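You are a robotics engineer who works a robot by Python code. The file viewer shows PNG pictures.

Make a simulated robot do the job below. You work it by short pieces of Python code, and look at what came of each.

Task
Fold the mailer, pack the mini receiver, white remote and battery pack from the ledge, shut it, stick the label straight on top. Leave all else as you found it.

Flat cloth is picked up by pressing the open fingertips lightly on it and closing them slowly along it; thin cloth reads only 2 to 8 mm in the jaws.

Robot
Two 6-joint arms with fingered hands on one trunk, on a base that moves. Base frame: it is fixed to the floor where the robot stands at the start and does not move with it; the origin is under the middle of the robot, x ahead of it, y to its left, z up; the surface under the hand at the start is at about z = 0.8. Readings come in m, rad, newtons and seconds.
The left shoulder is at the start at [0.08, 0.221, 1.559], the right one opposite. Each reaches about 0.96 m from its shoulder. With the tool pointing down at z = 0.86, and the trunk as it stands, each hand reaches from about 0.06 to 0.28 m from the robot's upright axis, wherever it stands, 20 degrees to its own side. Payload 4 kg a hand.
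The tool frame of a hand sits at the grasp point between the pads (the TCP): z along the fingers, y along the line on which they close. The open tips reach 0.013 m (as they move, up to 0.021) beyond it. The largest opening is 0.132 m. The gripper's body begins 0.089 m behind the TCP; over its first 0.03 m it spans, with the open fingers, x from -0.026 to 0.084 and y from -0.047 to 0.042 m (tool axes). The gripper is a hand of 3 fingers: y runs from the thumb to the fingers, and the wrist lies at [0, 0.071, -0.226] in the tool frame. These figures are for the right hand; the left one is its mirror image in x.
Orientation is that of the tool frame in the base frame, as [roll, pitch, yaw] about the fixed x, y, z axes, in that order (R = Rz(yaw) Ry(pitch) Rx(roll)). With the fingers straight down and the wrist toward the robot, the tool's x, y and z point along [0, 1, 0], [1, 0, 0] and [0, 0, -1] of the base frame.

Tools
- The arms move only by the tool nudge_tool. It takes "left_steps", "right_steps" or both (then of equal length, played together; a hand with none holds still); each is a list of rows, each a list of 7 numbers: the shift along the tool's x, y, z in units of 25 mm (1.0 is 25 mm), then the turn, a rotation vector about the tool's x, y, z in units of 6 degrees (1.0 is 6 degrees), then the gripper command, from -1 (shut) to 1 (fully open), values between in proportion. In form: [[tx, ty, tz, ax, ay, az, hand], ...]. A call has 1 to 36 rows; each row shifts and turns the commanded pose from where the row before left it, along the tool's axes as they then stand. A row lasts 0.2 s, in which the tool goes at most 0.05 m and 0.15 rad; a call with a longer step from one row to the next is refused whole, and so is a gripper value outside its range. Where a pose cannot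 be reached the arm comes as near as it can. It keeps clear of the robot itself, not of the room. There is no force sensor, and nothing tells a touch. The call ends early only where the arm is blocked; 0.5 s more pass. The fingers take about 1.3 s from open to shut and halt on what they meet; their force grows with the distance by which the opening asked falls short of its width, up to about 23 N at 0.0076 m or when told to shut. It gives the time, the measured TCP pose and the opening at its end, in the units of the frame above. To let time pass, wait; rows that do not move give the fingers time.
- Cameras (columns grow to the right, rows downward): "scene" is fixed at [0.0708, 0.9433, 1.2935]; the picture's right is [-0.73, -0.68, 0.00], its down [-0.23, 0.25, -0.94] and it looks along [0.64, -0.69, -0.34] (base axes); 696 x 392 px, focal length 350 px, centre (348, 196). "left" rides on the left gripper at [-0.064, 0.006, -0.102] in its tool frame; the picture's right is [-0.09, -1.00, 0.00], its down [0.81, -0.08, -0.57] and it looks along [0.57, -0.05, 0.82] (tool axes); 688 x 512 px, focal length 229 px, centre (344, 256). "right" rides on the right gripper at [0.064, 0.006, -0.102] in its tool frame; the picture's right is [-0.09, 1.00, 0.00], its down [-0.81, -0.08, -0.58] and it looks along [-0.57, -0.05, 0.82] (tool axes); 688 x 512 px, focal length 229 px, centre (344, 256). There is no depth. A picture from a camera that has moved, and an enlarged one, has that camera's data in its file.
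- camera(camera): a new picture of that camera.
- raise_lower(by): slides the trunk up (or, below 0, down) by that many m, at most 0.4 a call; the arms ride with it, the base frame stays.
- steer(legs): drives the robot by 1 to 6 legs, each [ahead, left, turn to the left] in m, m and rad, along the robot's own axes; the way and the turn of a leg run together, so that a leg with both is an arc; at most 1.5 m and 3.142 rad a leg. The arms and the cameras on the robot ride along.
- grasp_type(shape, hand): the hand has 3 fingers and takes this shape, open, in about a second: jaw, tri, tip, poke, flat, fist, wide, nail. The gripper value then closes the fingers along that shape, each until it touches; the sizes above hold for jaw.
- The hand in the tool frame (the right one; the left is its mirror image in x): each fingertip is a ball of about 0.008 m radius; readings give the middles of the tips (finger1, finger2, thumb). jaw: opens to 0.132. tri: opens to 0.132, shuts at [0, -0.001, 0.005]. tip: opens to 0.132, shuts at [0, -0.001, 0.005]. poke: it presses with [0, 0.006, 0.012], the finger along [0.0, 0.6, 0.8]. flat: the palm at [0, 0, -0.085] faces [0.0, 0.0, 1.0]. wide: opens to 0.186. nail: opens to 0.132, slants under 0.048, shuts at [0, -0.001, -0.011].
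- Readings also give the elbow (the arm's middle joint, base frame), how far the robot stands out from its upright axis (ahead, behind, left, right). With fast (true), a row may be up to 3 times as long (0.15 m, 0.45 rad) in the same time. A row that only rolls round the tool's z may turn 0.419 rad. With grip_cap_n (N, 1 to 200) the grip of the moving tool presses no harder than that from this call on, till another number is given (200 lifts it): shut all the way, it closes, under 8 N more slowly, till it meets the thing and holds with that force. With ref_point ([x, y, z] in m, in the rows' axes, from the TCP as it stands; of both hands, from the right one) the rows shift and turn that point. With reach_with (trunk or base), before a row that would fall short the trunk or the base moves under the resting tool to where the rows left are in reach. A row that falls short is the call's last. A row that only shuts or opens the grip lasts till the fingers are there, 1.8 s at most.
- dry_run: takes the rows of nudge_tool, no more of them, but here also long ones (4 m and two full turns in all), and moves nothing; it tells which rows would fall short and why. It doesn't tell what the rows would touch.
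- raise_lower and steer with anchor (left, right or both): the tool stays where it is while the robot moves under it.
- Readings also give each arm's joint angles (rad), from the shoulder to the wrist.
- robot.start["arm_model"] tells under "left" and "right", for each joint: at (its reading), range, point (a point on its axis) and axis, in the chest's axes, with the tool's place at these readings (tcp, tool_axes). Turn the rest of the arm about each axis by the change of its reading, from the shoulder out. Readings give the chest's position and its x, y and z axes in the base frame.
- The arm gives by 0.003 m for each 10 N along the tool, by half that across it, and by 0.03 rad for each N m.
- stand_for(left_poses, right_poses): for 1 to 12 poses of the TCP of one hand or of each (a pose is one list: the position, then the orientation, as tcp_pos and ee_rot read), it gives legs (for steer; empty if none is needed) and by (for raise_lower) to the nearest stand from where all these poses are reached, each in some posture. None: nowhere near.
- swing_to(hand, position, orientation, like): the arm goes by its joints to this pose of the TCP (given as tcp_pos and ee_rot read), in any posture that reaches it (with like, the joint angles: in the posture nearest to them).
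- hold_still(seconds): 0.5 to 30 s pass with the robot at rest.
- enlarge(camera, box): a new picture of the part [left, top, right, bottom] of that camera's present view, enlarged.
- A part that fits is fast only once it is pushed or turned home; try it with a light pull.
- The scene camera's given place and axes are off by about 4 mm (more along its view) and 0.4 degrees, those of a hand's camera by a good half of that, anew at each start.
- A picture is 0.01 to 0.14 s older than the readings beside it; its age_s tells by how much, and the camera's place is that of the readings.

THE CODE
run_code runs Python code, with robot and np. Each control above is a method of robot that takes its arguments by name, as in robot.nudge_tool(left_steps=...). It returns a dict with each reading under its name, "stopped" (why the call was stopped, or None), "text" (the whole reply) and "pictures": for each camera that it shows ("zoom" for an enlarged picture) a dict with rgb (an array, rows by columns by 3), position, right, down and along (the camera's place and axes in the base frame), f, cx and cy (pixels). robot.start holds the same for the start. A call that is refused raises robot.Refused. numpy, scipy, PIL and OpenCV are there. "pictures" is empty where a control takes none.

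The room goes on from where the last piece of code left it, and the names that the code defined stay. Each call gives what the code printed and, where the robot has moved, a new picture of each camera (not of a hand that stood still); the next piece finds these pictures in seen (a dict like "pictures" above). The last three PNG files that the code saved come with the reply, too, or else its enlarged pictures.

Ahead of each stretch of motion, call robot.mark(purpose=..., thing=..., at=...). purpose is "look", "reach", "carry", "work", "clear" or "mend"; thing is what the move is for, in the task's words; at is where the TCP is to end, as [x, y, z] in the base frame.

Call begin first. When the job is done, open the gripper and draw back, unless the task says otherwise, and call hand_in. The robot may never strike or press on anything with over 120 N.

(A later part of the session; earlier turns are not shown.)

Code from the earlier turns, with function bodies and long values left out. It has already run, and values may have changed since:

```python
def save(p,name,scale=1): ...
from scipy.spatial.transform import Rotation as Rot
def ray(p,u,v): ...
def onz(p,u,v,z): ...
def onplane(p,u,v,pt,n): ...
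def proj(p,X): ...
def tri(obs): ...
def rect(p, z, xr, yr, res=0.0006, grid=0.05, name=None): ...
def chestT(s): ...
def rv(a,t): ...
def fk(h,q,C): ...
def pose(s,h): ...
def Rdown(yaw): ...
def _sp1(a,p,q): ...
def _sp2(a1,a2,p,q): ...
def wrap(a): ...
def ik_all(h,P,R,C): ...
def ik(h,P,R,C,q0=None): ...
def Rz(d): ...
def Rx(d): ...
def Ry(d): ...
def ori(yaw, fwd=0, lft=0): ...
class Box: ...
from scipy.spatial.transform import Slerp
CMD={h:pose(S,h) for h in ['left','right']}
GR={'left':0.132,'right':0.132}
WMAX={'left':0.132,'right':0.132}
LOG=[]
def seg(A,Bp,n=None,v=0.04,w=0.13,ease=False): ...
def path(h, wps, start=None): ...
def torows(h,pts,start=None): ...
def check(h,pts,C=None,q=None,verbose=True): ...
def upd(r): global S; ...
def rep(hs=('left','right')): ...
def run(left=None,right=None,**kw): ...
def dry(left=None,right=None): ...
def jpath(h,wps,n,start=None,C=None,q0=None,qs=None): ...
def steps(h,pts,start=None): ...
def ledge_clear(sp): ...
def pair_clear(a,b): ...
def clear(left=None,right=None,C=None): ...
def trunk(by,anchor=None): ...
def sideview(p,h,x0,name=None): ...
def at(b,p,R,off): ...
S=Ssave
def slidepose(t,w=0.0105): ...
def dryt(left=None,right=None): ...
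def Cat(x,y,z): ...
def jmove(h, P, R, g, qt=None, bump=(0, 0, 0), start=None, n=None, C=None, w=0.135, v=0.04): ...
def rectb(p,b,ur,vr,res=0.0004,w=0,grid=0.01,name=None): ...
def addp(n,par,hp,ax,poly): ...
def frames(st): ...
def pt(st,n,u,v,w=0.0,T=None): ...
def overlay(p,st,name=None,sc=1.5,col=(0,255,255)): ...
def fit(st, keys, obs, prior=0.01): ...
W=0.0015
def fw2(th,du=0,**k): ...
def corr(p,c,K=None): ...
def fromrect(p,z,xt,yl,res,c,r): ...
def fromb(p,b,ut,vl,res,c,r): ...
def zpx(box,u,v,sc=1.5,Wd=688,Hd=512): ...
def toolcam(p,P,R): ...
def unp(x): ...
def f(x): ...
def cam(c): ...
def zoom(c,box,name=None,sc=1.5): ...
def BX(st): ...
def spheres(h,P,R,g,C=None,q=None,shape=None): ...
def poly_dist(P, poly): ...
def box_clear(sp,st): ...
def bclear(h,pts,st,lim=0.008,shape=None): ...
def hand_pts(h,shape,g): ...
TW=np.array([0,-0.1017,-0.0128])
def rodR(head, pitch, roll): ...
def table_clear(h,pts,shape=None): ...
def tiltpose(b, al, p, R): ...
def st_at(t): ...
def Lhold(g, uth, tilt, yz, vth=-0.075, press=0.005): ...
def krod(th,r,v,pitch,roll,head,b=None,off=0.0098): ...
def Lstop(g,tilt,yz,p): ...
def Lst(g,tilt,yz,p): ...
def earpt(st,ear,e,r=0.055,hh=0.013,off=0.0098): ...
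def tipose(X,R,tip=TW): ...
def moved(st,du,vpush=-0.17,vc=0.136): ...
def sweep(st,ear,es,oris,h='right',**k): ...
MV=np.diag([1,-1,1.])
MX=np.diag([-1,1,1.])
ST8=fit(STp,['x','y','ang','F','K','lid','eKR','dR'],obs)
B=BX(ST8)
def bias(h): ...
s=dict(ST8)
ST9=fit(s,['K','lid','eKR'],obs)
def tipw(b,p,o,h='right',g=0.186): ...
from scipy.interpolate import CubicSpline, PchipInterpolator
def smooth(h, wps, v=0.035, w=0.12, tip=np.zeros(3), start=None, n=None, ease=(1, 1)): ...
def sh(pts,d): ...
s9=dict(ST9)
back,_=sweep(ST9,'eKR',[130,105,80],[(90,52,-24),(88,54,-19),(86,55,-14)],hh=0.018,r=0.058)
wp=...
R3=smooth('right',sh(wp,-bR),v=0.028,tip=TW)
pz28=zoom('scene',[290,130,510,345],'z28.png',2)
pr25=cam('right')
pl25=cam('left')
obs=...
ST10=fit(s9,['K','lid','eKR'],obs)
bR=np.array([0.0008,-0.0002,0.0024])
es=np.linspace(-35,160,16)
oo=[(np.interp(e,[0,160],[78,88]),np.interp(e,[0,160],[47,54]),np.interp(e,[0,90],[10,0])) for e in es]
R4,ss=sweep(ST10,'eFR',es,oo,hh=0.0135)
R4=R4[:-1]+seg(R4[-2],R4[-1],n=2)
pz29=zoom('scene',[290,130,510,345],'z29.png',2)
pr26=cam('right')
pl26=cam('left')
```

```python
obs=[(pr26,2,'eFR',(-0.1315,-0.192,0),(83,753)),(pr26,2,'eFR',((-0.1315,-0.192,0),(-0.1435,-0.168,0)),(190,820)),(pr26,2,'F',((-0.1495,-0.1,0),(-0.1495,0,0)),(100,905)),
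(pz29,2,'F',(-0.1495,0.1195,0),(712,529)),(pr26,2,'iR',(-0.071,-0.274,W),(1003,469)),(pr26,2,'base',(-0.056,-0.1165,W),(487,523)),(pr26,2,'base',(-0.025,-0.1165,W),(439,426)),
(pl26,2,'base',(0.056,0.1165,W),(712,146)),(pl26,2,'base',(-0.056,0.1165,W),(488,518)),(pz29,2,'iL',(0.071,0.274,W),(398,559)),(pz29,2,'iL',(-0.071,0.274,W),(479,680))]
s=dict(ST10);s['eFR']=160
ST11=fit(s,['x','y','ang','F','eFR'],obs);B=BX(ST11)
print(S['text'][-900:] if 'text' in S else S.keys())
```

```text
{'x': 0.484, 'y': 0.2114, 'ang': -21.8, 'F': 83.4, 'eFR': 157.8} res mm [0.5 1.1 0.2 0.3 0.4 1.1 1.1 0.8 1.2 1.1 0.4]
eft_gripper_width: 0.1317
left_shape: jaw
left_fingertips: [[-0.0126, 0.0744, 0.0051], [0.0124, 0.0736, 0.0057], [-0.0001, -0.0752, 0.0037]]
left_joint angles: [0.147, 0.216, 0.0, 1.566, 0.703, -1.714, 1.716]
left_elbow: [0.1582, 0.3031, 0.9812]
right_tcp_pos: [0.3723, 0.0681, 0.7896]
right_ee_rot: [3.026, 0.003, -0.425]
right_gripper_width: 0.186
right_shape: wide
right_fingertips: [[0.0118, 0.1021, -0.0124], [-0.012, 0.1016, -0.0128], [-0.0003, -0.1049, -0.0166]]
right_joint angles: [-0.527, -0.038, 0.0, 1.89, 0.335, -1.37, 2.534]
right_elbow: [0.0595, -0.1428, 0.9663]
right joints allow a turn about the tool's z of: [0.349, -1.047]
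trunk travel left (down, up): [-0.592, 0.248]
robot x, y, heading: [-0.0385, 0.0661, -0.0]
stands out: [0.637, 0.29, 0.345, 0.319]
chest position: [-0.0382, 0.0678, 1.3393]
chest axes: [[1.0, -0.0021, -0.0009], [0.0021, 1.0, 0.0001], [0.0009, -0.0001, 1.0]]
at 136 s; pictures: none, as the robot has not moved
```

```python
bR=np.array([0.001,-0.0005,0.0026])
s11=dict(ST11);s11['eFR']=82
back,_=sweep(ST11,'eFR',[130,100,72],[(86,53,0),(84,52,0),(82,51,0)],hh=0.018,r=0.056)
wp=back+[tipw(B,(-0.052,-0.22,0.026),(78,49,0)),tipw(B,(-0.068,-0.285,0.018),(76,47,0)),tipw(B,(-0.072,-0.296,-0.004),(75,47,0)),tipw(B,(-0.066,-0.272,-0.030),(75,47,0)),tipw(B,(-0.065,-0.258,-0.036),(75,47,0))]
R5=smooth('right',sh(wp,-bR),v=0.026,tip=TW)
def arc(a,r,u,o,sv=-1,b=None):
    a=np.radians(a);return tipw(b or B,(u,sv*(0.123+r*np.cos(a)),-0.0015+r*np.sin(a)),o,h='right' if sv<0 else 'left')
wp=[tipw(B,(-0.065,-0.258,-0.01),(75,47,0)),tipw(B,(-0.063,-0.256,0.010),(75,47,0)),arc(15,0.124,-0.052,(77,47,0)),arc(30,0.121,-0.040,(80,47,0)),arc(45,0.120,-0.030,(83,47,0)),arc(60,0.120,-0.024,(86,46,-3)),arc(75,0.121,-0.02,(88,44,-6)),arc(88,0.122,-0.018,(90,41,-8)),arc(100,0.123,-0.018,(90,38,-10))]
R6=smooth('right',sh(wp,-bR),v=0.022,tip=TW,start=R5[-1])
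check('right',R5+R6);bclear('right',sh(R5[3:],bR),s11,lim=0.012)
for p in sh(R5[5:]+R6,bR):
    sp=spheres('right',*p);X=sp[25,:3];print(B.inv(X).round(3),'edge gap %.0f'%((0.345+0.075*X[1]-X[0]-0.008)*1000),'fingers',sp[7,:3].round(3))
s=dict(s11);s.update(oR=90,sR=22,iR=16,eFR=90,eKR=90);bclear('right',sh(R6[-1:],bR),s,lim=0.03)
print(dryt(None,R5+R6))
```

```text
right rows 26 min margin 0.30 at 19 max dq 0.11 q end [-0.27 -0.08  0.    2.1   0.66 -1.45  2.5 ]
right near: {'eFR': '11mm row0 sph33', 'iR': '-3mm row9 sph28'}
[-0.046 -0.199  0.024] edge gap -28 fingers [ 0.269 -0.134  0.81 ]
[-0.053 -0.223  0.025] edge gap -13 fingers [ 0.249 -0.152  0.808]
[-0.059 -0.251  0.024] edge gap 1 fingers [ 0.23  -0.173  0.804]
[-0.065 -0.276  0.02 ] edge gap 14 fingers [ 0.213 -0.193  0.798]
[-0.071 -0.292  0.008] edge gap 24 fingers [ 0.2   -0.205  0.785]
[-0.071 -0.291 -0.015] edge gap 24 fingers [ 0.198 -0.203  0.761]
[-0.066 -0.27  -0.032] edge gap 13 fingers [ 0.211 -0.185  0.744]
[-0.065 -0.258 -0.037] edge gap 9 fingers [ 0.216 -0.174  0.74 ]
[-0.065 -0.258 -0.026] edge gap 9 fingers [ 0.216 -0.174  0.75 ]
[-0.065 -0.258 -0.005] edge gap 9 fingers [ 0.216 -0.174  0.772]
[-0.061 -0.254  0.015] edge gap 4 fingers [ 0.223 -0.173  0.792]
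[-0.051 -0.242  0.031] edge gap -9 fingers [ 0.241 -0.168  0.808]
[-0.044 -0.233  0.049] edge gap -19 fingers [ 0.257 -0.166  0.826]
[-0.037 -0.222  0.066] edge gap -29 fingers [ 0.274 -0.162  0.843]
[-0.03  -0.209  0.082] edge gap -39 fingers [ 0.291 -0.155  0.858]
[-0.026 -0.193  0.095] edge gap -48 fingers [ 0.303 -0.142  0.869]
[-0.023 -0.175  0.106] edge gap -57 fingers [ 0.314 -0.127  0.877]
[-0.02  -0.155  0.114] edge gap -65 fingers [ 0.323 -0.109  0.88 ]
[-0.018 -0.134  0.119] edge gap -73 fingers [ 0.334 -0.09   0.877]
[-0.018 -0.112  0.119] edge gap -80 fingers [ 0.34  -0.069  0.869]
[-0.018 -0.102  0.119] edge gap -83 fingers [ 0.342 -0.057  0.864]
right near: {'iR': '-1mm row0 sph33'}
every row is in reach
at 136 s; pictures: scene
```

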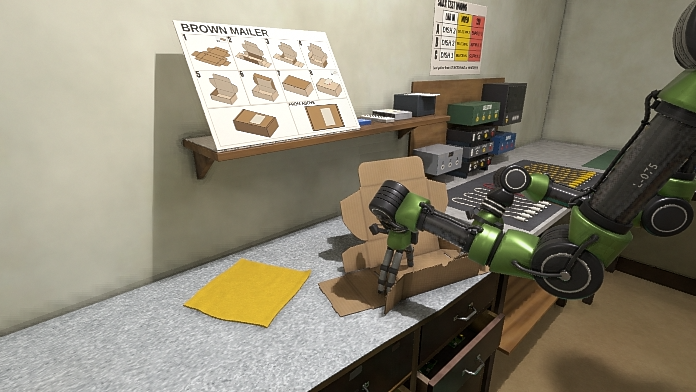

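```python
wp=back+[tipw(B,(-0.050,-0.22,0.026),(84,50,0)),tipw(B,(-0.064,-0.285,0.018),(86,47,0)),tipw(B,(-0.066,-0.297,-0.004),(86,47,0)),tipw(B,(-0.063,-0.276,-0.031),(86,47,0)),tipw(B,(-0.0625,-0.259,-0.034),(86,47,0)),tipw(B,(-0.0625,-0.257,-0.01),(86,47,0)),tipw(B,(-0.061,-0.254,0.010),(86,47,0))]
R5=smooth('right',sh(wp,-bR),v=0.022,tip=TW)
check('right',R5);table_clear('right',sh(R5[:6],bR))
for p in sh(R5,bR):
    sp=spheres('right',*p);X=sp[25,:3];print(B.inv(X).round(3),'edge gap %.0f'%((0.345+0.075*X[1]-X[0]-0.008)*1000),'fingers',sp[7,:3].round(3),sp[16,:3].round(3))
d=dryt(None,R5);print(d)
if 'short' not in d:
    robot.mark(purpose='reach',thing='mailer: under the right side panel',at=R5[-1][0].tolist())
    run(None,R5)
    pz30=zoom('scene',[290,130,510,345],'z30.png',2);pr27=cam('right');pl27=cam('left')
    s=dict(s11);s['oR']=11;overlay(pr27,s,'r27.png',2);overlay(pl27,s,'l27.png',2)
```

```text
right rows 17 min margin 0.36 at 9 max dq 0.11 q end [ 0.02 -0.43  0.    2.15  0.63 -1.42  2.  ]
right table clear 12mm row0 sph25
[-0.039 -0.079  0.017] edge gap -70 fingers [ 0.345 -0.036  0.817] [ 0.324 -0.026  0.817]
[-0.028 -0.096  0.022] edge gap -75 fingers [ 0.344 -0.054  0.819] [ 0.323 -0.043  0.819]
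[-0.023 -0.117  0.022] edge gap -74 fingers [ 0.337 -0.074  0.817] [ 0.315 -0.063  0.817]
[-0.026 -0.138  0.022] edge gap -65 fingers [ 0.32  -0.09   0.813] [ 0.3   -0.078  0.813]
[-0.032 -0.159  0.022] edge gap -52 fingers [ 0.306 -0.107  0.812] [ 0.285 -0.095  0.812]
[-0.039 -0.18   0.023] edge gap -40 fingers [ 0.294 -0.125  0.812] [ 0.273 -0.113  0.812]
[-0.045 -0.201  0.025] edge gap -28 fingers [ 0.282 -0.143  0.813] [ 0.261 -0.132  0.813]
[-0.051 -0.222  0.025] edge gap -16 fingers [ 0.271 -0.161  0.812] [ 0.25  -0.15   0.812]
[-0.056 -0.245  0.024] edge gap -4 fingers [ 0.259 -0.182  0.807] [ 0.238 -0.171  0.807]
[-0.061 -0.268  0.021] edge gap 8 fingers [ 0.249 -0.202  0.801] [ 0.227 -0.192  0.801]
[-0.064 -0.286  0.017] edge gap 16 fingers [ 0.241 -0.218  0.793] [ 0.219 -0.208  0.793]
[-0.066 -0.297 -0.003] edge gap 21 fingers [ 0.235 -0.228  0.774] [ 0.213 -0.218  0.774]
[-0.065 -0.288 -0.023] edge gap 17 fingers [ 0.24  -0.22   0.754] [ 0.218 -0.21   0.754]
[-0.063 -0.269 -0.034] edge gap 10 fingers [ 0.249 -0.203  0.743] [ 0.227 -0.192  0.743]
[-0.063 -0.258 -0.026] edge gap 6 fingers [ 0.253 -0.193  0.75 ] [ 0.231 -0.183  0.75 ]
[-0.062 -0.256 -0.002] edge gap 5 fingers [ 0.254 -0.191  0.775] [ 0.232 -0.181  0.775]
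[-0.061 -0.254  0.009] edge gap 4 fingers [ 0.256 -0.19   0.786] [ 0.234 -0.18   0.786]
every row is in reach
right P [ 0.2873 -0.0937  0.7724] err mm [-0.6 -0.8  1.1] rot deg [ 0.1  0.2 -0.3] w 0.1851
at 140 s; pictures: scene, right, z30.png, r27.png, l27.png
```

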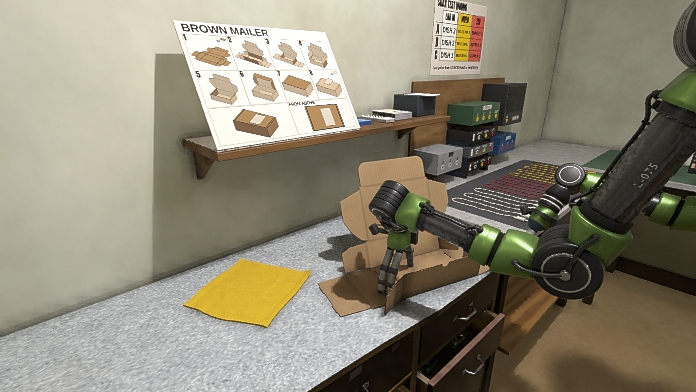

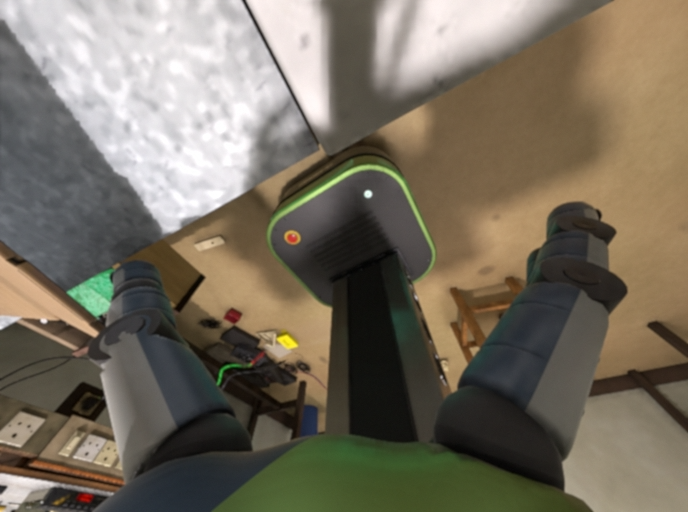

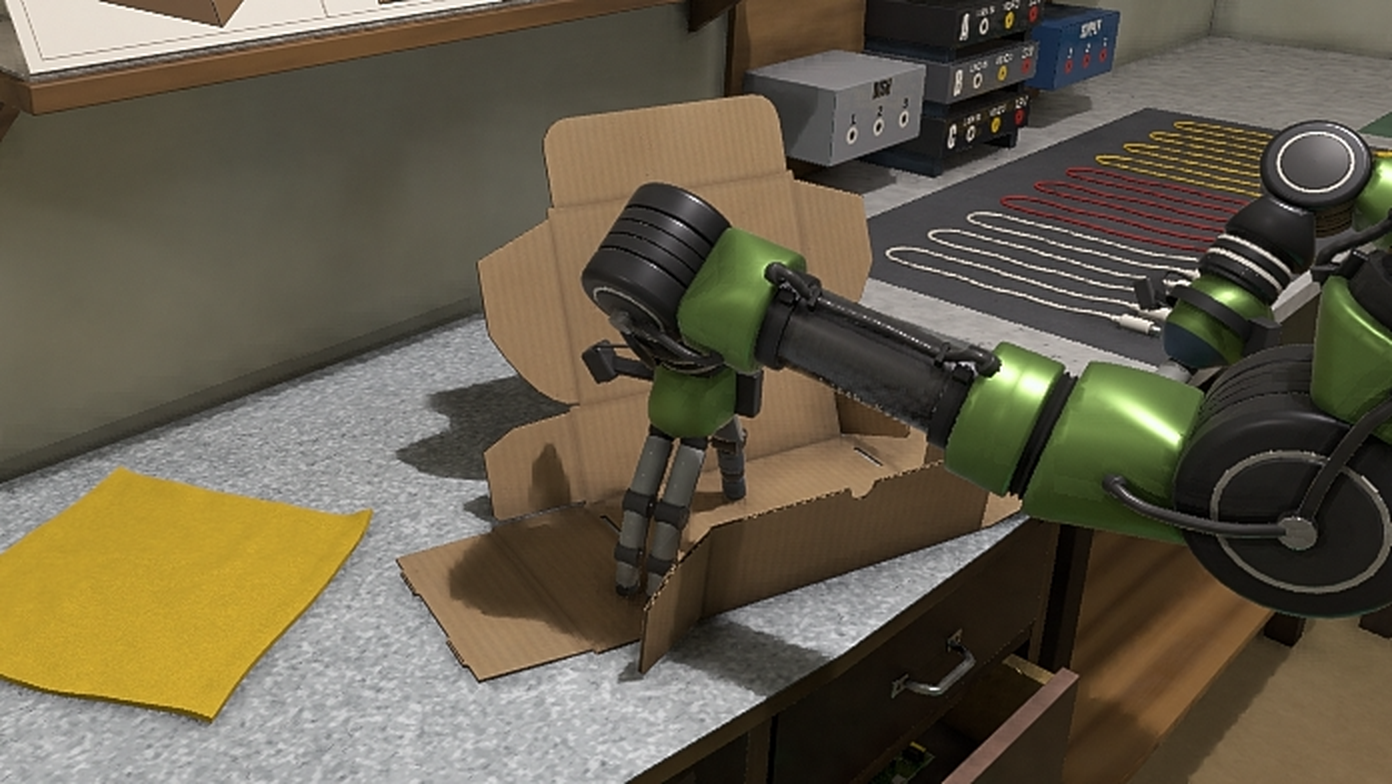

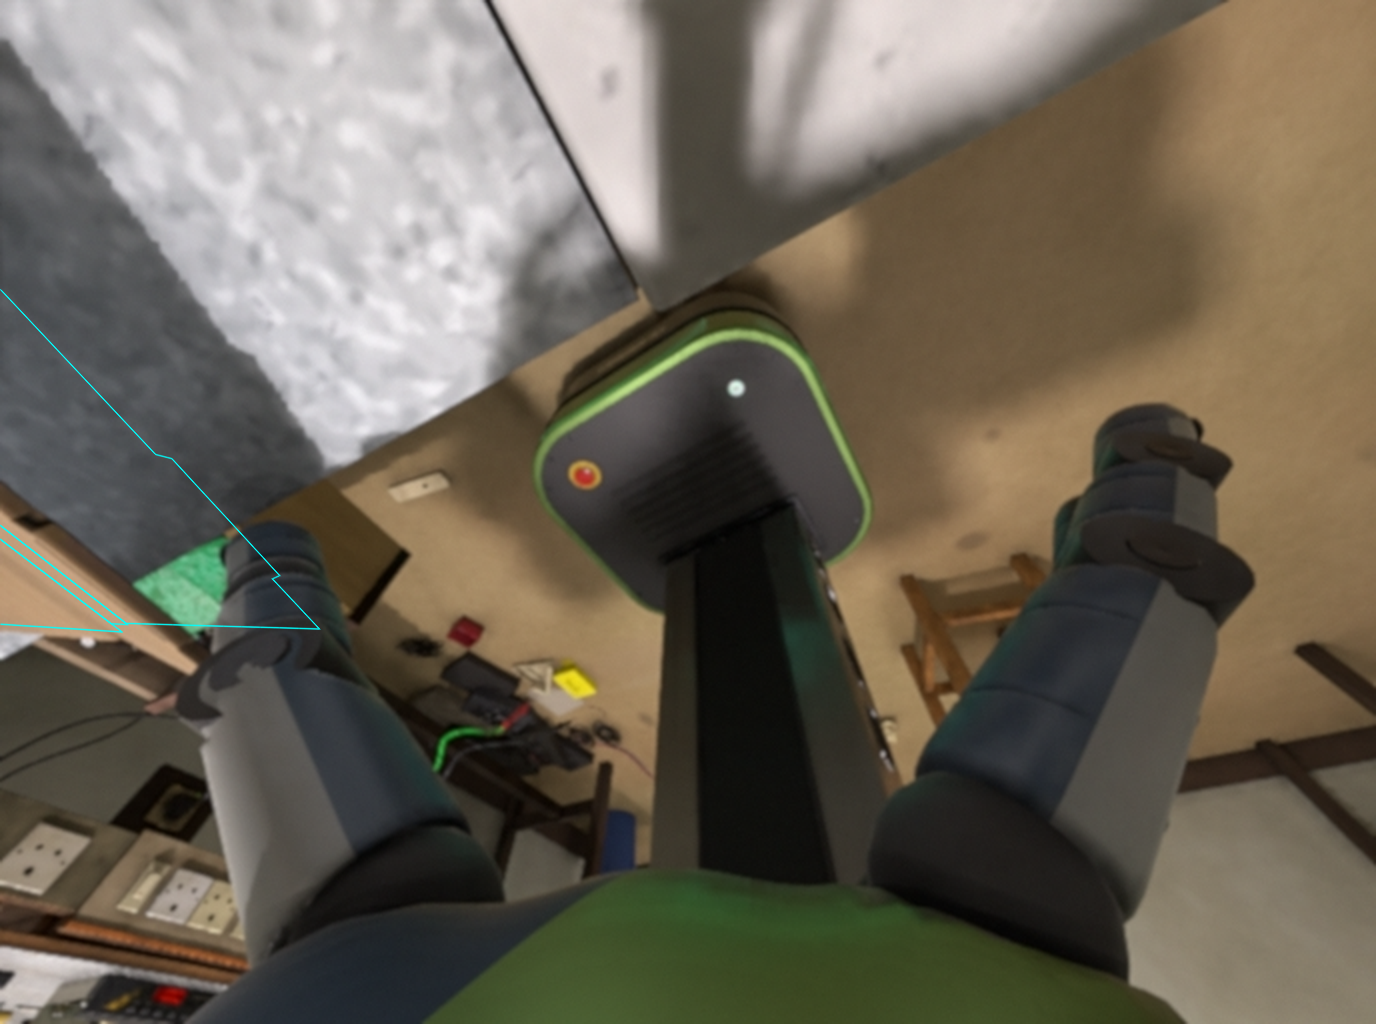

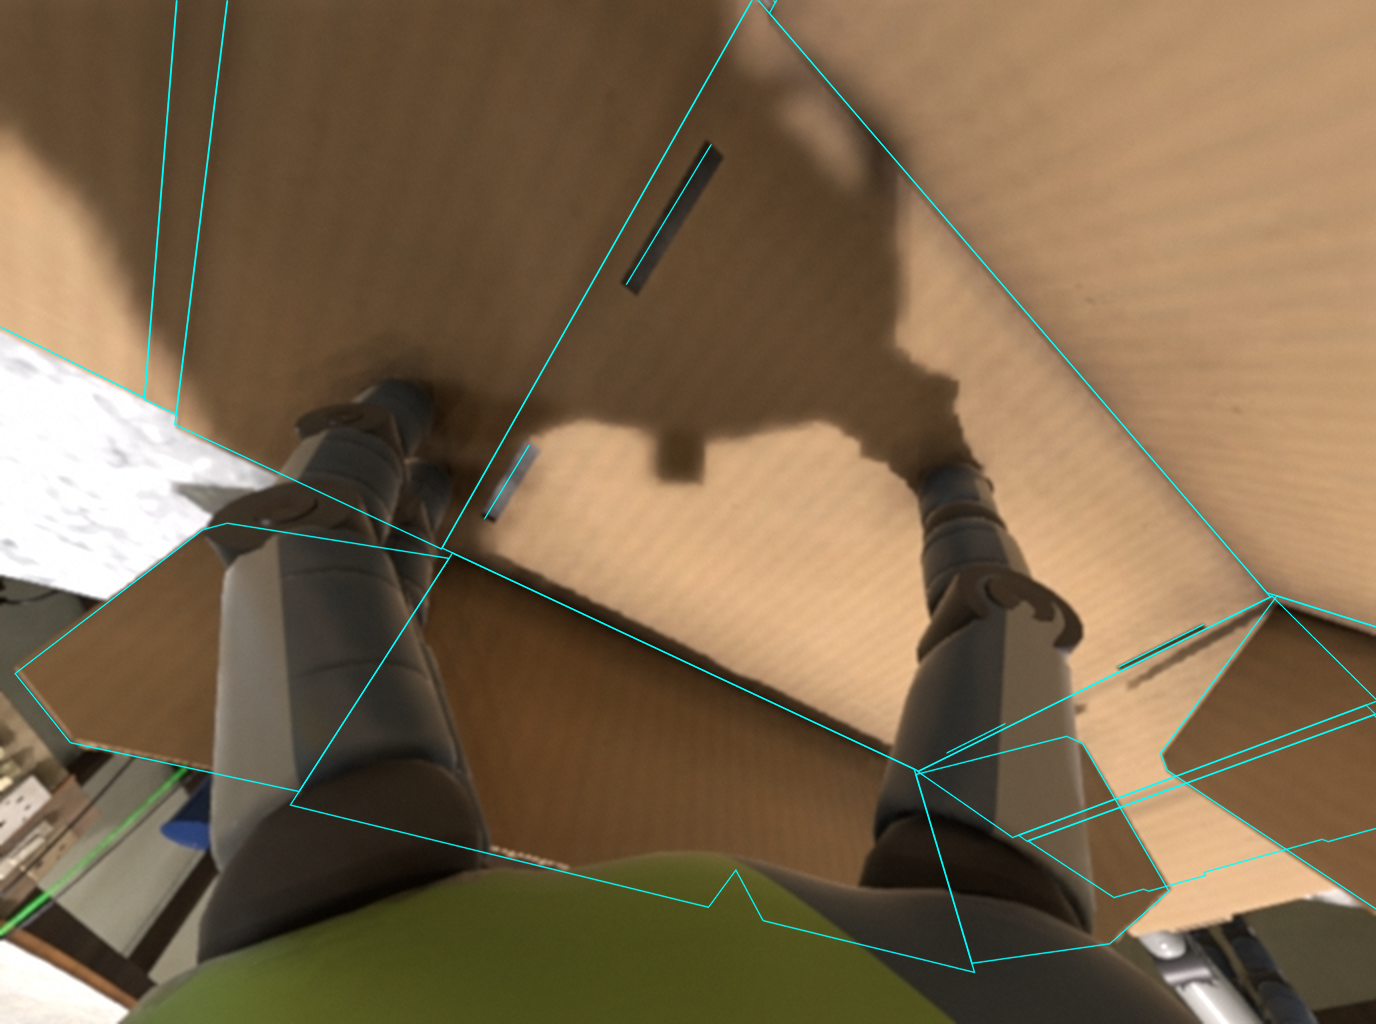

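```python
bR=np.array([0.0003,-0.0007,0.0018])
wp=[arc(15,0.122,-0.054,(86,47,0)),arc(30,0.118,-0.042,(86,47,0)),arc(45,0.118,-0.032,(87,46,0)),arc(60,0.119,-0.025,(88,45,-3)),arc(75,0.120,-0.02,(89,43,-6)),arc(88,0.121,-0.018,(90,41,-8)),arc(100,0.122,-0.018,(90,38,-10))]
R6=smooth('right',sh(wp,-bR),v=0.02,tip=TW)
check('right',R6);table_clear('right',R6[2:])
d=dryt(None,R6);print(d)
if 'short' not in d:
    robot.mark(purpose='work',thing='mailer: raise the right side wall',at=R6[-1][0].tolist())
    run(None,R6)
    pz31=zoom('scene',[290,130,510,345],'z31.png',2);pr28=cam('right');pl28=cam('left')
    s=dict(s11);s.update(oR=90,sR=22,iR=16,eFR=90,eKR=90);overlay(pr28,s,'r28.png',2);overlay(pl28,s,'l28.png',2);print(S['right_fingertips'])
```

```text
right rows 12 min margin 0.33 at 5 max dq 0.06 q end [-0.26 -0.08  0.    2.09  0.66 -1.45  2.5 ]
right table clear 40mm row0 sph25
every row is in reach
right P [0.382  0.0381 0.8679] err mm [ 2.4 -0.8  1.9] rot deg [ 0.1  0.2 -0.4] w 0.1858
[[0.0118, 0.1021, -0.0124], [-0.012, 0.1016, -0.0128], [0.0005, -0.1072, -0.0184]]
at 143 s; pictures: scene, right, z31.png, r28.png, l28.png
```

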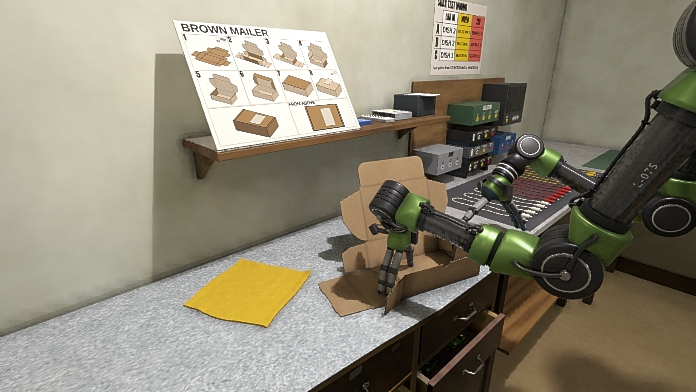

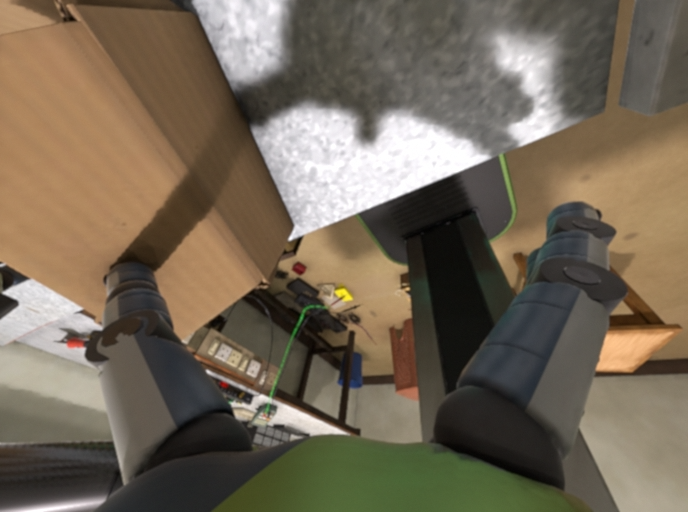

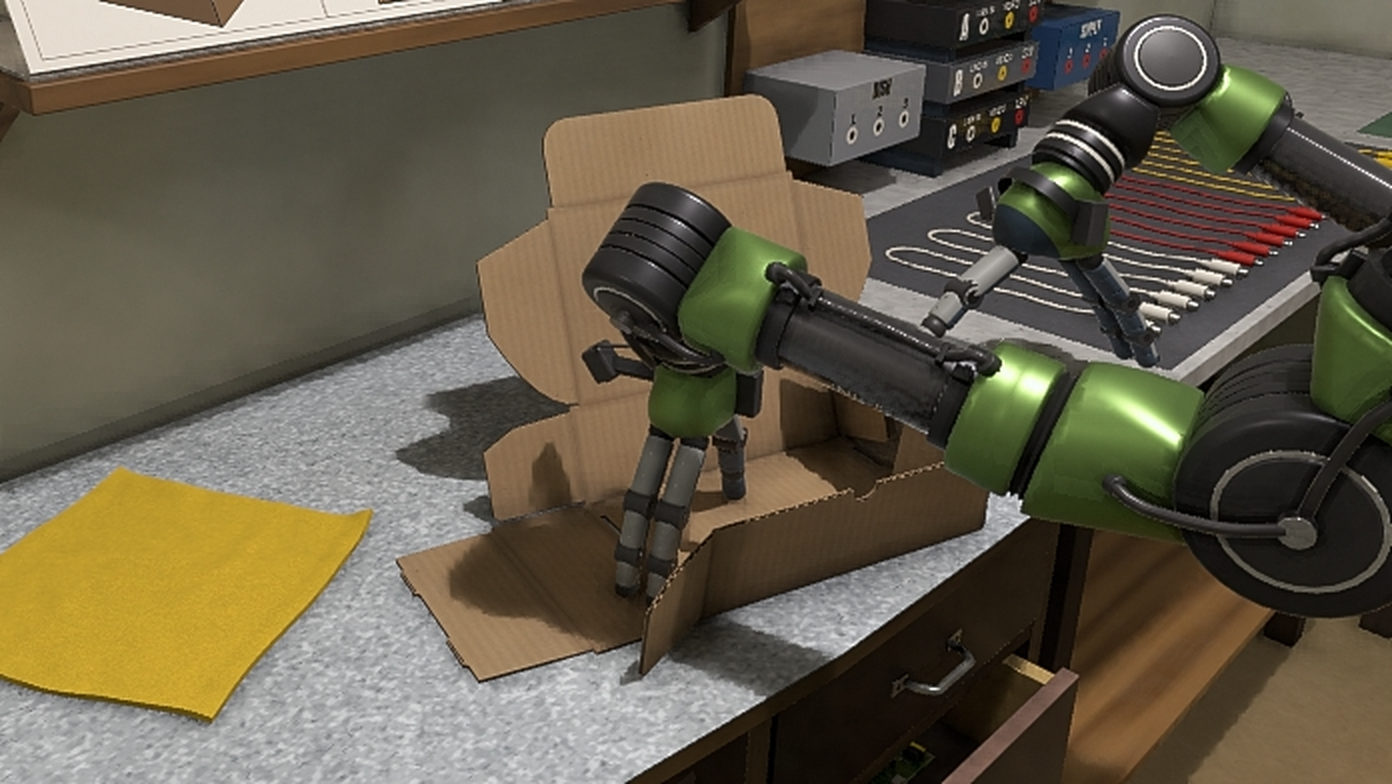

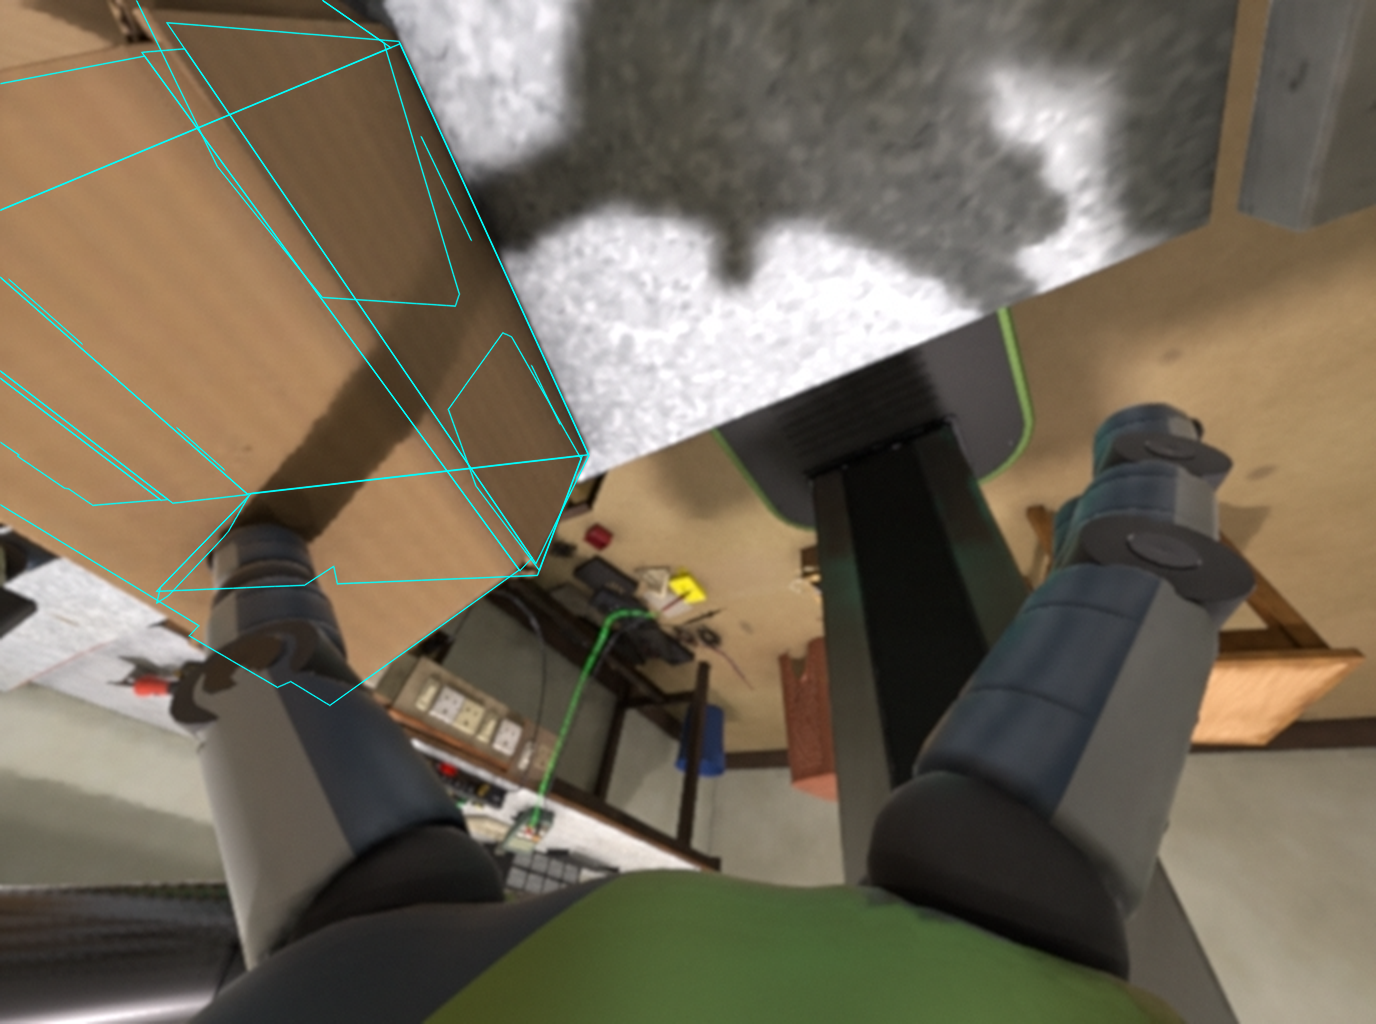

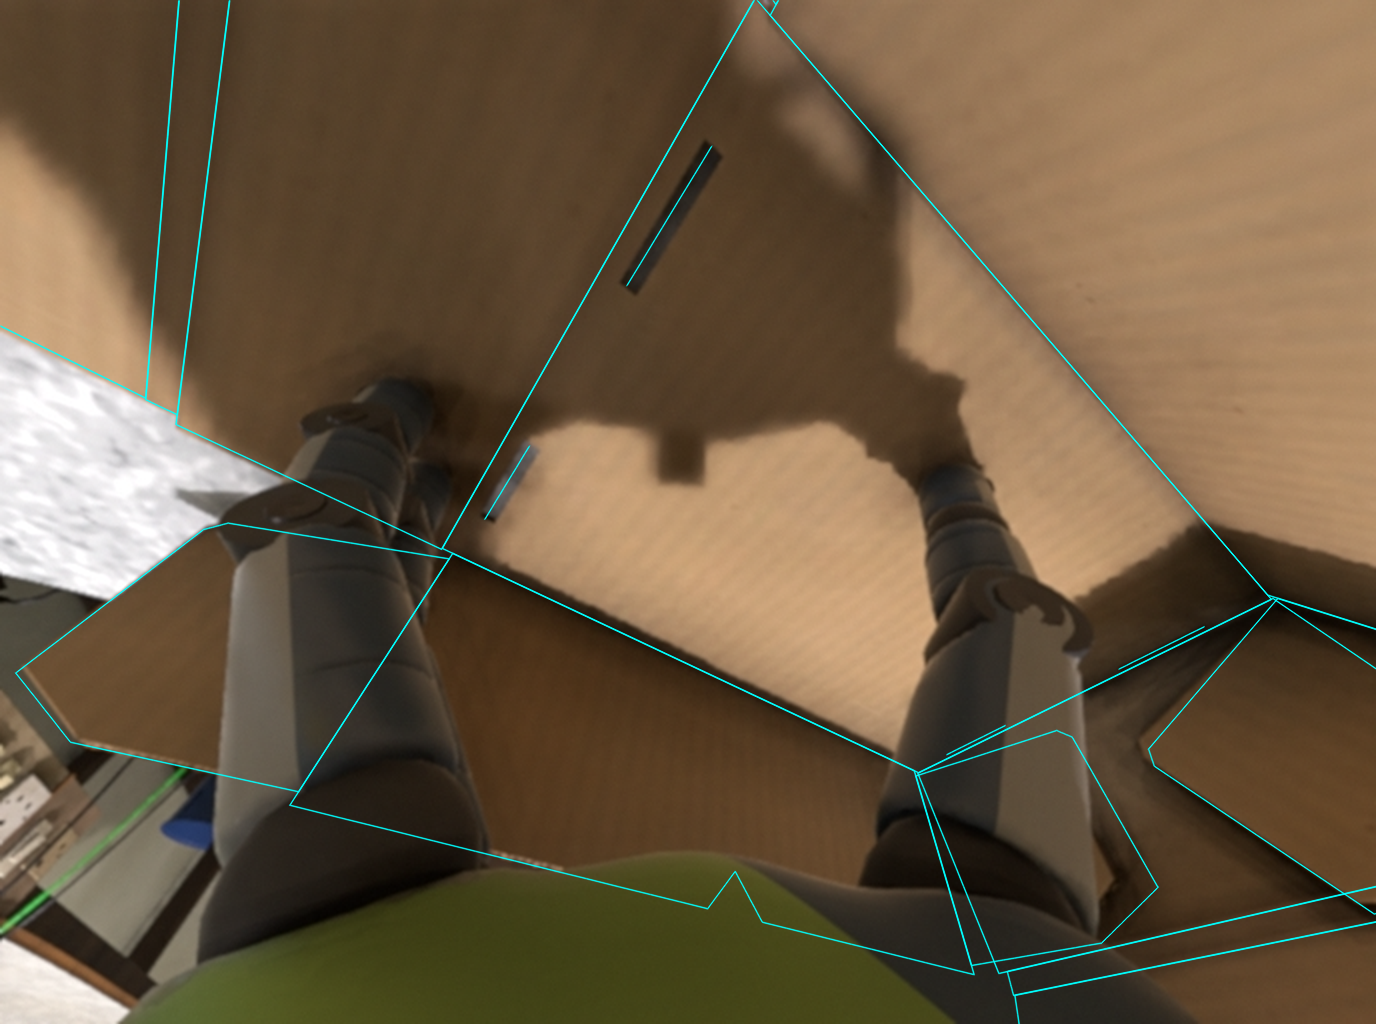

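```python
obs=[(pr28,2,'oR',(0.077,-0.196,-W),(152,11)),(pr28,2,'oR',(-0.077,-0.196,-W),(527,568)),(pr28,2,'iR',(0.073,-0.203,-W),(135,46)),
(pr28,2,'iR',((0.073,-0.21,-W),(0.071,-0.274,-W)),(2,73)),(pr28,2,'iR',((-0.073,-0.21,-W),(-0.071,-0.274,-W)),(370,686)),(pr28,2,'iR',((-0.02,-0.274,-W),(0.02,-0.274,-W)),(30,540)),
(pr28,2,'oR',(-0.077,-0.123,-W),(588,456)),(pr28,2,'oR',((-0.077,-0.123,-W),(0.077,-0.123,-W)),(385,15)),
(pl28,2,'eKR',(0.081,-0.191,W),(1141,742)),(pz31,2,'eKR',(0.081,-0.191,W),(885,442)),(pl28,2,'eFR',(-0.1315,-0.192,W),(1117,883)),
(pz31,2,'F',(-0.1495,0.1195,0),(715,531)),(pz31,2,'K',(0.1495,0.112,W),(578,405)),(pz31,2,'lid',(0.298,0.109,W),(550,209)),
(pl28,2,'base',(0.056,0.1165,W),(712,146)),(pl28,2,'base',(-0.056,0.1165,W),(488,518)),(pz31,2,'iL',(0.071,0.274,W),(398,559)),(pz31,2,'iL',(-0.071,0.274,W),(479,680))]
ST12=fit(s,['x','y','ang','F','K','lid','eFR','eKR','oR','sR','iR'],obs);B=BX(ST12)
P,R=pose(S,'right');print(B.inv(P+R@np.array(S['right_fingertips'][2])),B.inv(P+R@TW))
za=zoom('right',[0,0,172,128],'za.png',1.5);zb=zoom('left',[516,330,688,512],'zb.png',1.5)
for n,q in (('eKR',(0.1435,-0.168)),('eKR',(0.1315,-0.192)),('eFR',(-0.1435,-0.168)),('sR',(0,-0.196)),('sR',(0,-0.203))): print(n,B.inv(pt(ST12,n,*q)).round(4))
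```

```text
{'x': 0.485, 'y': 0.2112, 'ang': -21.7, 'F': 81.3, 'K': 68.1, 'lid': 0.4, 'eFR': 105.8, 'eKR': 98.6, 'oR': 93.0, 'sR': -11.1, 'iR': 42.4} res mm [1.3 2.5 0.1 0.6 0.1 0.1 1.7 1.5 1.5 0.8 0.4 0.6 2.  2.5 0.9 0.7 1.6 0.2]
[-0.0143 -0.097   0.125 ] [-0.0162 -0.1014  0.1187]
eKR [ 0.0571 -0.1123  0.0786]
eKR [ 0.0306 -0.1087  0.0763]
eFR [-0.0405 -0.1063  0.0718]
sR [-0.     -0.1192  0.0714]
sR [ 0.     -0.1201  0.0783]
at 143 s; pictures: za.png, zb.png
```

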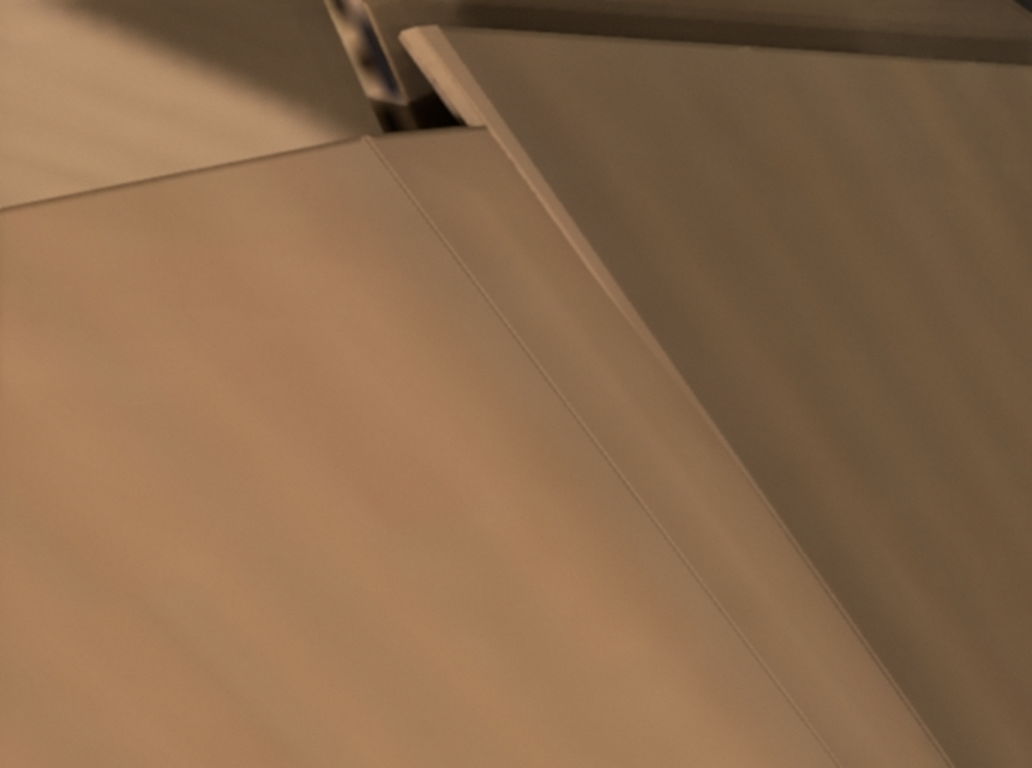

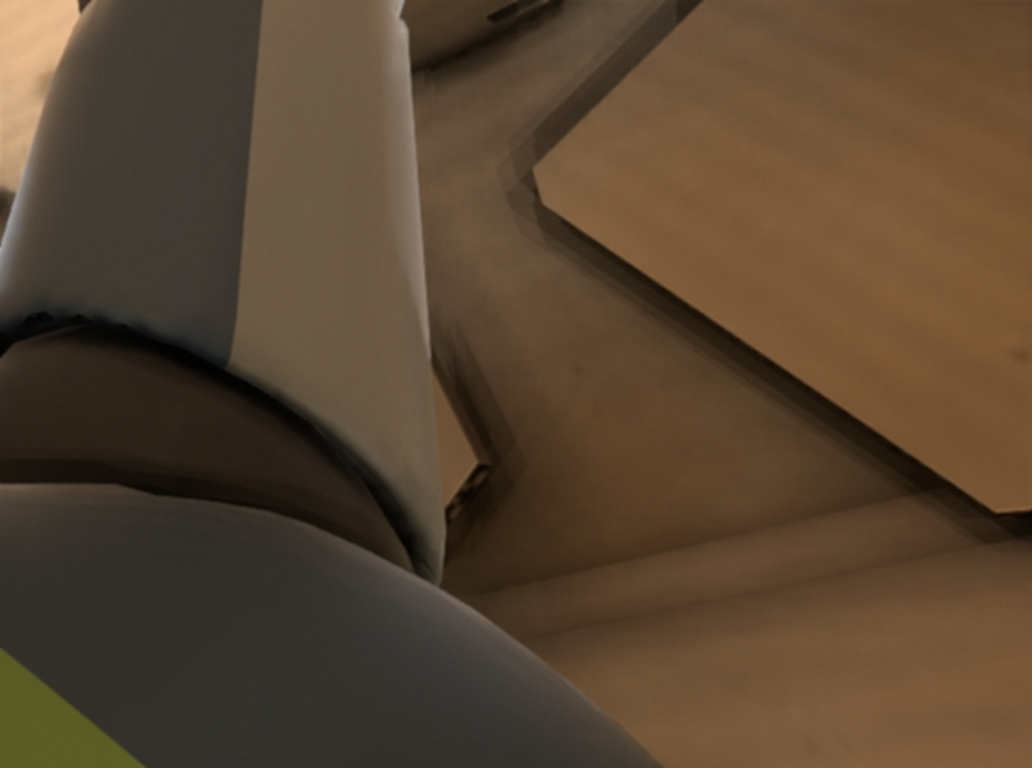

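```python
import re
seen_=set()
for t in LOG:
    for h in ('left','right'):
        m=re.search(h+r'_gripper_width: ([\d.]+)\n'+h+r'_shape: (\w+)\n'+h+r'_fingertips: (.*)',t)
        if m and (m.group(2),round(float(m.group(1)),2)) not in seen_:
            seen_.add((m.group(2),round(float(m.group(1)),2)));print(h,m.groups())
def tzf(g): return float(np.interp(g,[0,0.132,0.16,0.186],[0.0045,0.0045,-0.002,-0.0126]))
def pinch(th,fi,u,fwd,b=None,h='right'):
    # thumb and finger centres (v,w) in the box frame
    b=b or B;T_=np.array([u,*th]);F_=np.array([u,*fi]);d=np.linalg.norm(F_-T_);y=(F_-T_)/d;g=max(d-0.017,0)
    z0=np.array([0,-y[2],y[1]]);z0*=-np.sign(z0[2]);z=z0*np.cos(np.radians(fwd))+np.array([1,0,0])*np.sin(np.radians(fwd));R=np.c_[np.cross(y,z),y,z]
    return (*at(b,(T_+F_)/2,R,np.array([0,0,tzf(g)])),min(g,WMAX[h]))
def inner(phi,lev=0.045,o=92,sh_=0.65,off=0.0098):
    a=np.radians;h1=np.array([-0.123-0.073*np.cos(a(o)),-0.0015+0.073*np.sin(a(o))]);al=a(min(o+sh_*(phi-o),180));h2=h1+0.007*np.array([-np.cos(al),np.sin(al)]);p=a(phi)
    return h2+lev*np.array([-np.cos(p),np.sin(p)])+off*np.array([-np.sin(p),-np.cos(p)])
for ph in [124,135,150,165,180,200,225,250,270]: print(ph,inner(ph).round(4))
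bR=np.array([0.001,-0.0007,0.0018])
wp=[pinch(inner(132,0.047),(-0.268,0.072),-0.017,12),pinch(inner(142,0.046),(-0.222,0.06),-0.016,15),pinch(inner(154),(-0.175,0.054),-0.015,18),pinch(inner(166),(-0.135,0.054),-0.015,20)]
R7=smooth('right',sh(wp,-bR),n=14)
check('right',R7);table_clear('right',R7);s=dict(ST12);s.update(sR=48,iR=26,oR=92,K=88,lid=18);bclear('right',sh(R7[-1:],bR),s,lim=0.03)
print([round(p[2],3) for p in R7]);print(pair_clear(spheres('left',*CMD['left'],0.132),spheres('right',*R7[-1])));print(dryt(None,R7))
```

```text
left ('0.0811', 'jaw', '[[-0.0118, 0.0479, 0.0047], [0.0119, 0.0478, 0.0044], [-0.0002, -0.0488, 0.0051]]')
right ('0.0462', 'nail', '[[0.012, 0.031, -0.0108], [-0.0116, 0.0314, -0.0111], [-0.0009, -0.0322, -0.0125]]')
left ('0.0731', 'jaw', '[[-0.0121, 0.0453, 0.005], [0.0119, 0.0478, 0.0044], [0.0003, -0.0443, 0.0038]]')
left ('0.1316', 'jaw', '[[-0.0122, 0.0747, 0.0052], [0.0122, 0.0741, 0.0049], [0.0, -0.0742, 0.0037]]')
left ('0.0', 'jaw', '[[-0.0115, 0.0051, 0.0045], [0.012, 0.0069, 0.0053], [0.0003, -0.0033, 0.003]]')
right ('0.0932', 'nail', '[[0.0124, 0.0549, 0.006], [-0.012, 0.0536, 0.0073], [0.0007, -0.0556, 0.004]]')
right ('0.132', 'nail', '[[0.0119, 0.0736, 0.0048], [-0.0119, 0.0737, 0.0054], [-0.0004, -0.0753, 0.0042]]')
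left ('0.0361', 'nail', '[[-0.0124, 0.027, -0.0098], [0.0119, 0.0252, -0.0108], [-0.0001, -0.0271, -0.0122]]')
right ('0.0791', 'nail', '[[0.012, 0.0484, 0.0054], [-0.0123, 0.0478, 0.0051], [-0.0011, -0.0486, 0.0043]]')
left ('0.0019', 'nail', '[[-0.012, 0.0095, -0.0118], [0.0126, 0.0092, -0.0111], [0.0001, -0.0093, -0.0119]]')
right ('0.1855', 'wide', '[[0.0118, 0.1021, -0.0124], [-0.012, 0.1016, -0.0128], [0.0005, -0.1038, -0.0155]]')
left ('0.0999', 'jaw', '[[-0.0112, 0.0606, 0.0056], [0.012, 0.0577, 0.0051], [0.0002, -0.0551, 0.0052]]')
left ('0.0546', 'jaw', '[[-0.0124, 0.0364, 0.0058], [0.0129, 0.0352, 0.0048], [0.0003, -0.037, 0.0048]]')
left ('0.0248', 'jaw', '[[-0.0121, 0.0217, 0.0066], [0.0115, 0.0209, 0.0048], [0.0008, -0.0212, 0.0033]]')
right ('0.1835', 'wide', '[[0.0118, 0.1021, -0.0124], [-0.012, 0.1016, -0.0128], [-0.0003, -0.1008, -0.0128]]')
124 [-0.1007  0.1207]
135 [-0.0921  0.1163]
150 [-0.0819  0.1078]
165 [-0.0742  0.0971]
180 [-0.0694  0.0848]
200 [-0.0681  0.0674]
225 [-0.0747  0.0468]
250 [-0.0889  0.0325]
270 [-0.1037  0.0265]
right rows 14 min margin 0.41 at 4 max dq 0.07 q end [-0.49 -0.24  0.    1.98  0.83 -0.59  2.01]
right table clear 40mm row11 sph24
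right near: {'eFR': '19mm row0 sph16', 'eKR': '21mm row0 sph7', 'dR': '10mm row0 sph4', 'oR': '2mm row0 sph16', 'sR': '13mm row0 sph7', 'iR': '-2mm row0 sph33'}
[0.184, 0.179, 0.174, 0.17, 0.165, 0.154, 0.141, 0.128, 0.115, 0.102, 0.09, 0.077, 0.064, 0.057]
0.09197997754135763
every row is in reach
at 143 s; pictures: scene
```

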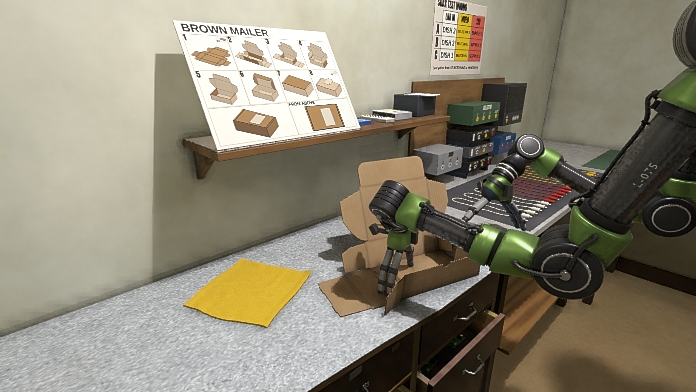

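```python
def thpose(th,g,tilt,u,fwd,b=None,sv=-1):
    t=np.radians(tilt);d=g+0.017;fi=np.array(th)+d*np.array([-np.cos(t),-np.sin(t)])
    if sv>0: th=np.array(th)*[-1,1];fi=fi*[-1,1]
    return pinch(th,fi,u,fwd,b,h='right' if sv<0 else 'left')
R7=[]
for t in np.linspace(0,1,15)[1:]:
    ph=124+42*t;g=0.186-0.129*t;tilt=9+26*t**1.15
    R7.append(thpose(inner(ph,0.047-0.002*t),g,tilt,-0.0175+0.0025*t,8+12*t))
R7=sh(R7,-bR)
print(B.inv(CMD['right'][0]).round(4),B.inv(R7[0][0]).round(4),np.degrees(Rot.from_matrix(CMD['right'][1].T@R7[0][1]).magnitude()))
print([B.inv(spheres('right',*p)[7,:3]).round(3).tolist() for p in R7[::2]+R7[-1:]])
check('right',R7)
robot.mark(purpose='work',thing='mailer: fold the right inner wall over',at=R7[-1][0].tolist())
run(None,R7,grip_cap_n=23)
pz32=zoom('scene',[290,130,510,345],'z32.png',2);pr29=cam('right');pl29=cam('left')
s=dict(ST12);s.update(sR=48,iR=26,oR=92);overlay(pr29,s,'r29.png',2);overlay(pl29,s,'l29.png',2);print(S['right_fingertips'])
P,R=pose(S,'right');print([B.inv(P+R@np.array(f)).round(4) for f in S['right_fingertips']])
```

```text
[-0.0341 -0.199   0.089 ] [-0.0171 -0.1907  0.0935] 17.29819753566967
[[-0.007, -0.288, 0.087], [-0.007, -0.264, 0.08], [-0.006, -0.239, 0.07], [-0.006, -0.214, 0.063], [-0.005, -0.191, 0.058], [-0.005, -0.168, 0.055], [-0.005, -0.146, 0.055], [-0.005, -0.136, 0.055]]
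right rows 14 min margin 0.41 at 0 max dq 0.21 q end [-0.49 -0.25  0.    1.98  0.84 -0.58  2.  ]
Traceback (most recent call last):
  File "code101", line 14, in <module>
    run(None,R7,grip_cap_n=23)
    ~~~^^^^^^^^^^^^^^^^^^^^^^^
  File "code11", line 51, in run
    r=robot.nudge_tool(**{h+'_steps':torows(h,pl[h][i:i+sz]) for h in pl},**kw);upd(r);LOG.append(r['text'])
Refused: row 1 steps farther than a row can; nothing moved
at 143 s; pictures: scene
```

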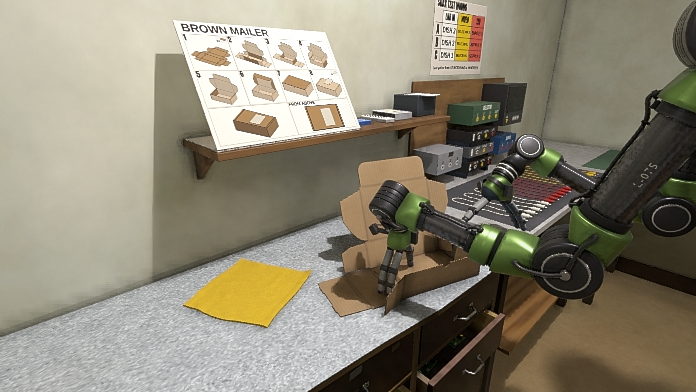

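```python
Rf=thpose(inner(166),0.057,35,-0.015,20)[1];sl=Slerp([0,1],Rot.from_matrix([CMD['right'][1],Rf]))
def thtip(g): return np.array([0,-(g/2+0.0085),tzf(g)])
R7=[]
for t in np.linspace(0,1,15)[1:]:
    ph=124+42*t;g=0.186-0.129*t;R=sl(t).as_matrix()
    R7.append((B.p(-0.0165+0.0015*t,*inner(ph,0.046-0.001*t))-R@thtip(g)-bR,R,g))
print(B.inv(CMD['right'][0]).round(4),B.inv(R7[0][0]).round(4))
print([B.inv(spheres('right',*p)[16,:3]).round(3).tolist() for p in R7[::2]+R7[-1:]])
check('right',R7)
run(None,R7,grip_cap_n=23)
pz32=zoom('scene',[290,130,510,345],'z32.png',2);pr29=cam('right');pl29=cam('left')
s=dict(ST12);s.update(sR=48,iR=26,oR=92);overlay(pr29,s,'r29.png',2);overlay(pl29,s,'l29.png',2);print(S['right_fingertips'])
P,R=pose(S,'right');print([B.inv(P+R@np.array(f)).round(4) for f in S['right_fingertips']])
```

```text
[-0.0341 -0.199   0.089 ] [-0.0306 -0.1902  0.0921]
[[-0.054, -0.285, 0.084], [-0.05, -0.26, 0.074], [-0.046, -0.235, 0.063], [-0.041, -0.21, 0.056], [-0.037, -0.186, 0.051], [-0.033, -0.163, 0.048], [-0.029, -0.142, 0.048], [-0.027, -0.132, 0.048]]
right rows 14 min margin 0.46 at 2 max dq 0.07 q end [-0.49 -0.25  0.    1.98  0.84 -0.58  2.  ]
right P [0.4301 0.1173 0.8588] err mm [ 0.9 -1.7  5. ] rot deg [ 0.4 -0.1 -0.5] w 0.0577
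[[0.012, 0.0374, 0.0054], [-0.0123, 0.0367, 0.0054], [0.0001, -0.0382, 0.0043]]
[array([-0.0034, -0.1375,  0.0593]), array([-0.0262, -0.132 ,  0.053 ]), array([-0.0143, -0.0741,  0.1007])]
at 146 s; pictures: scene, right, z32.png, r29.png, l29.png
```

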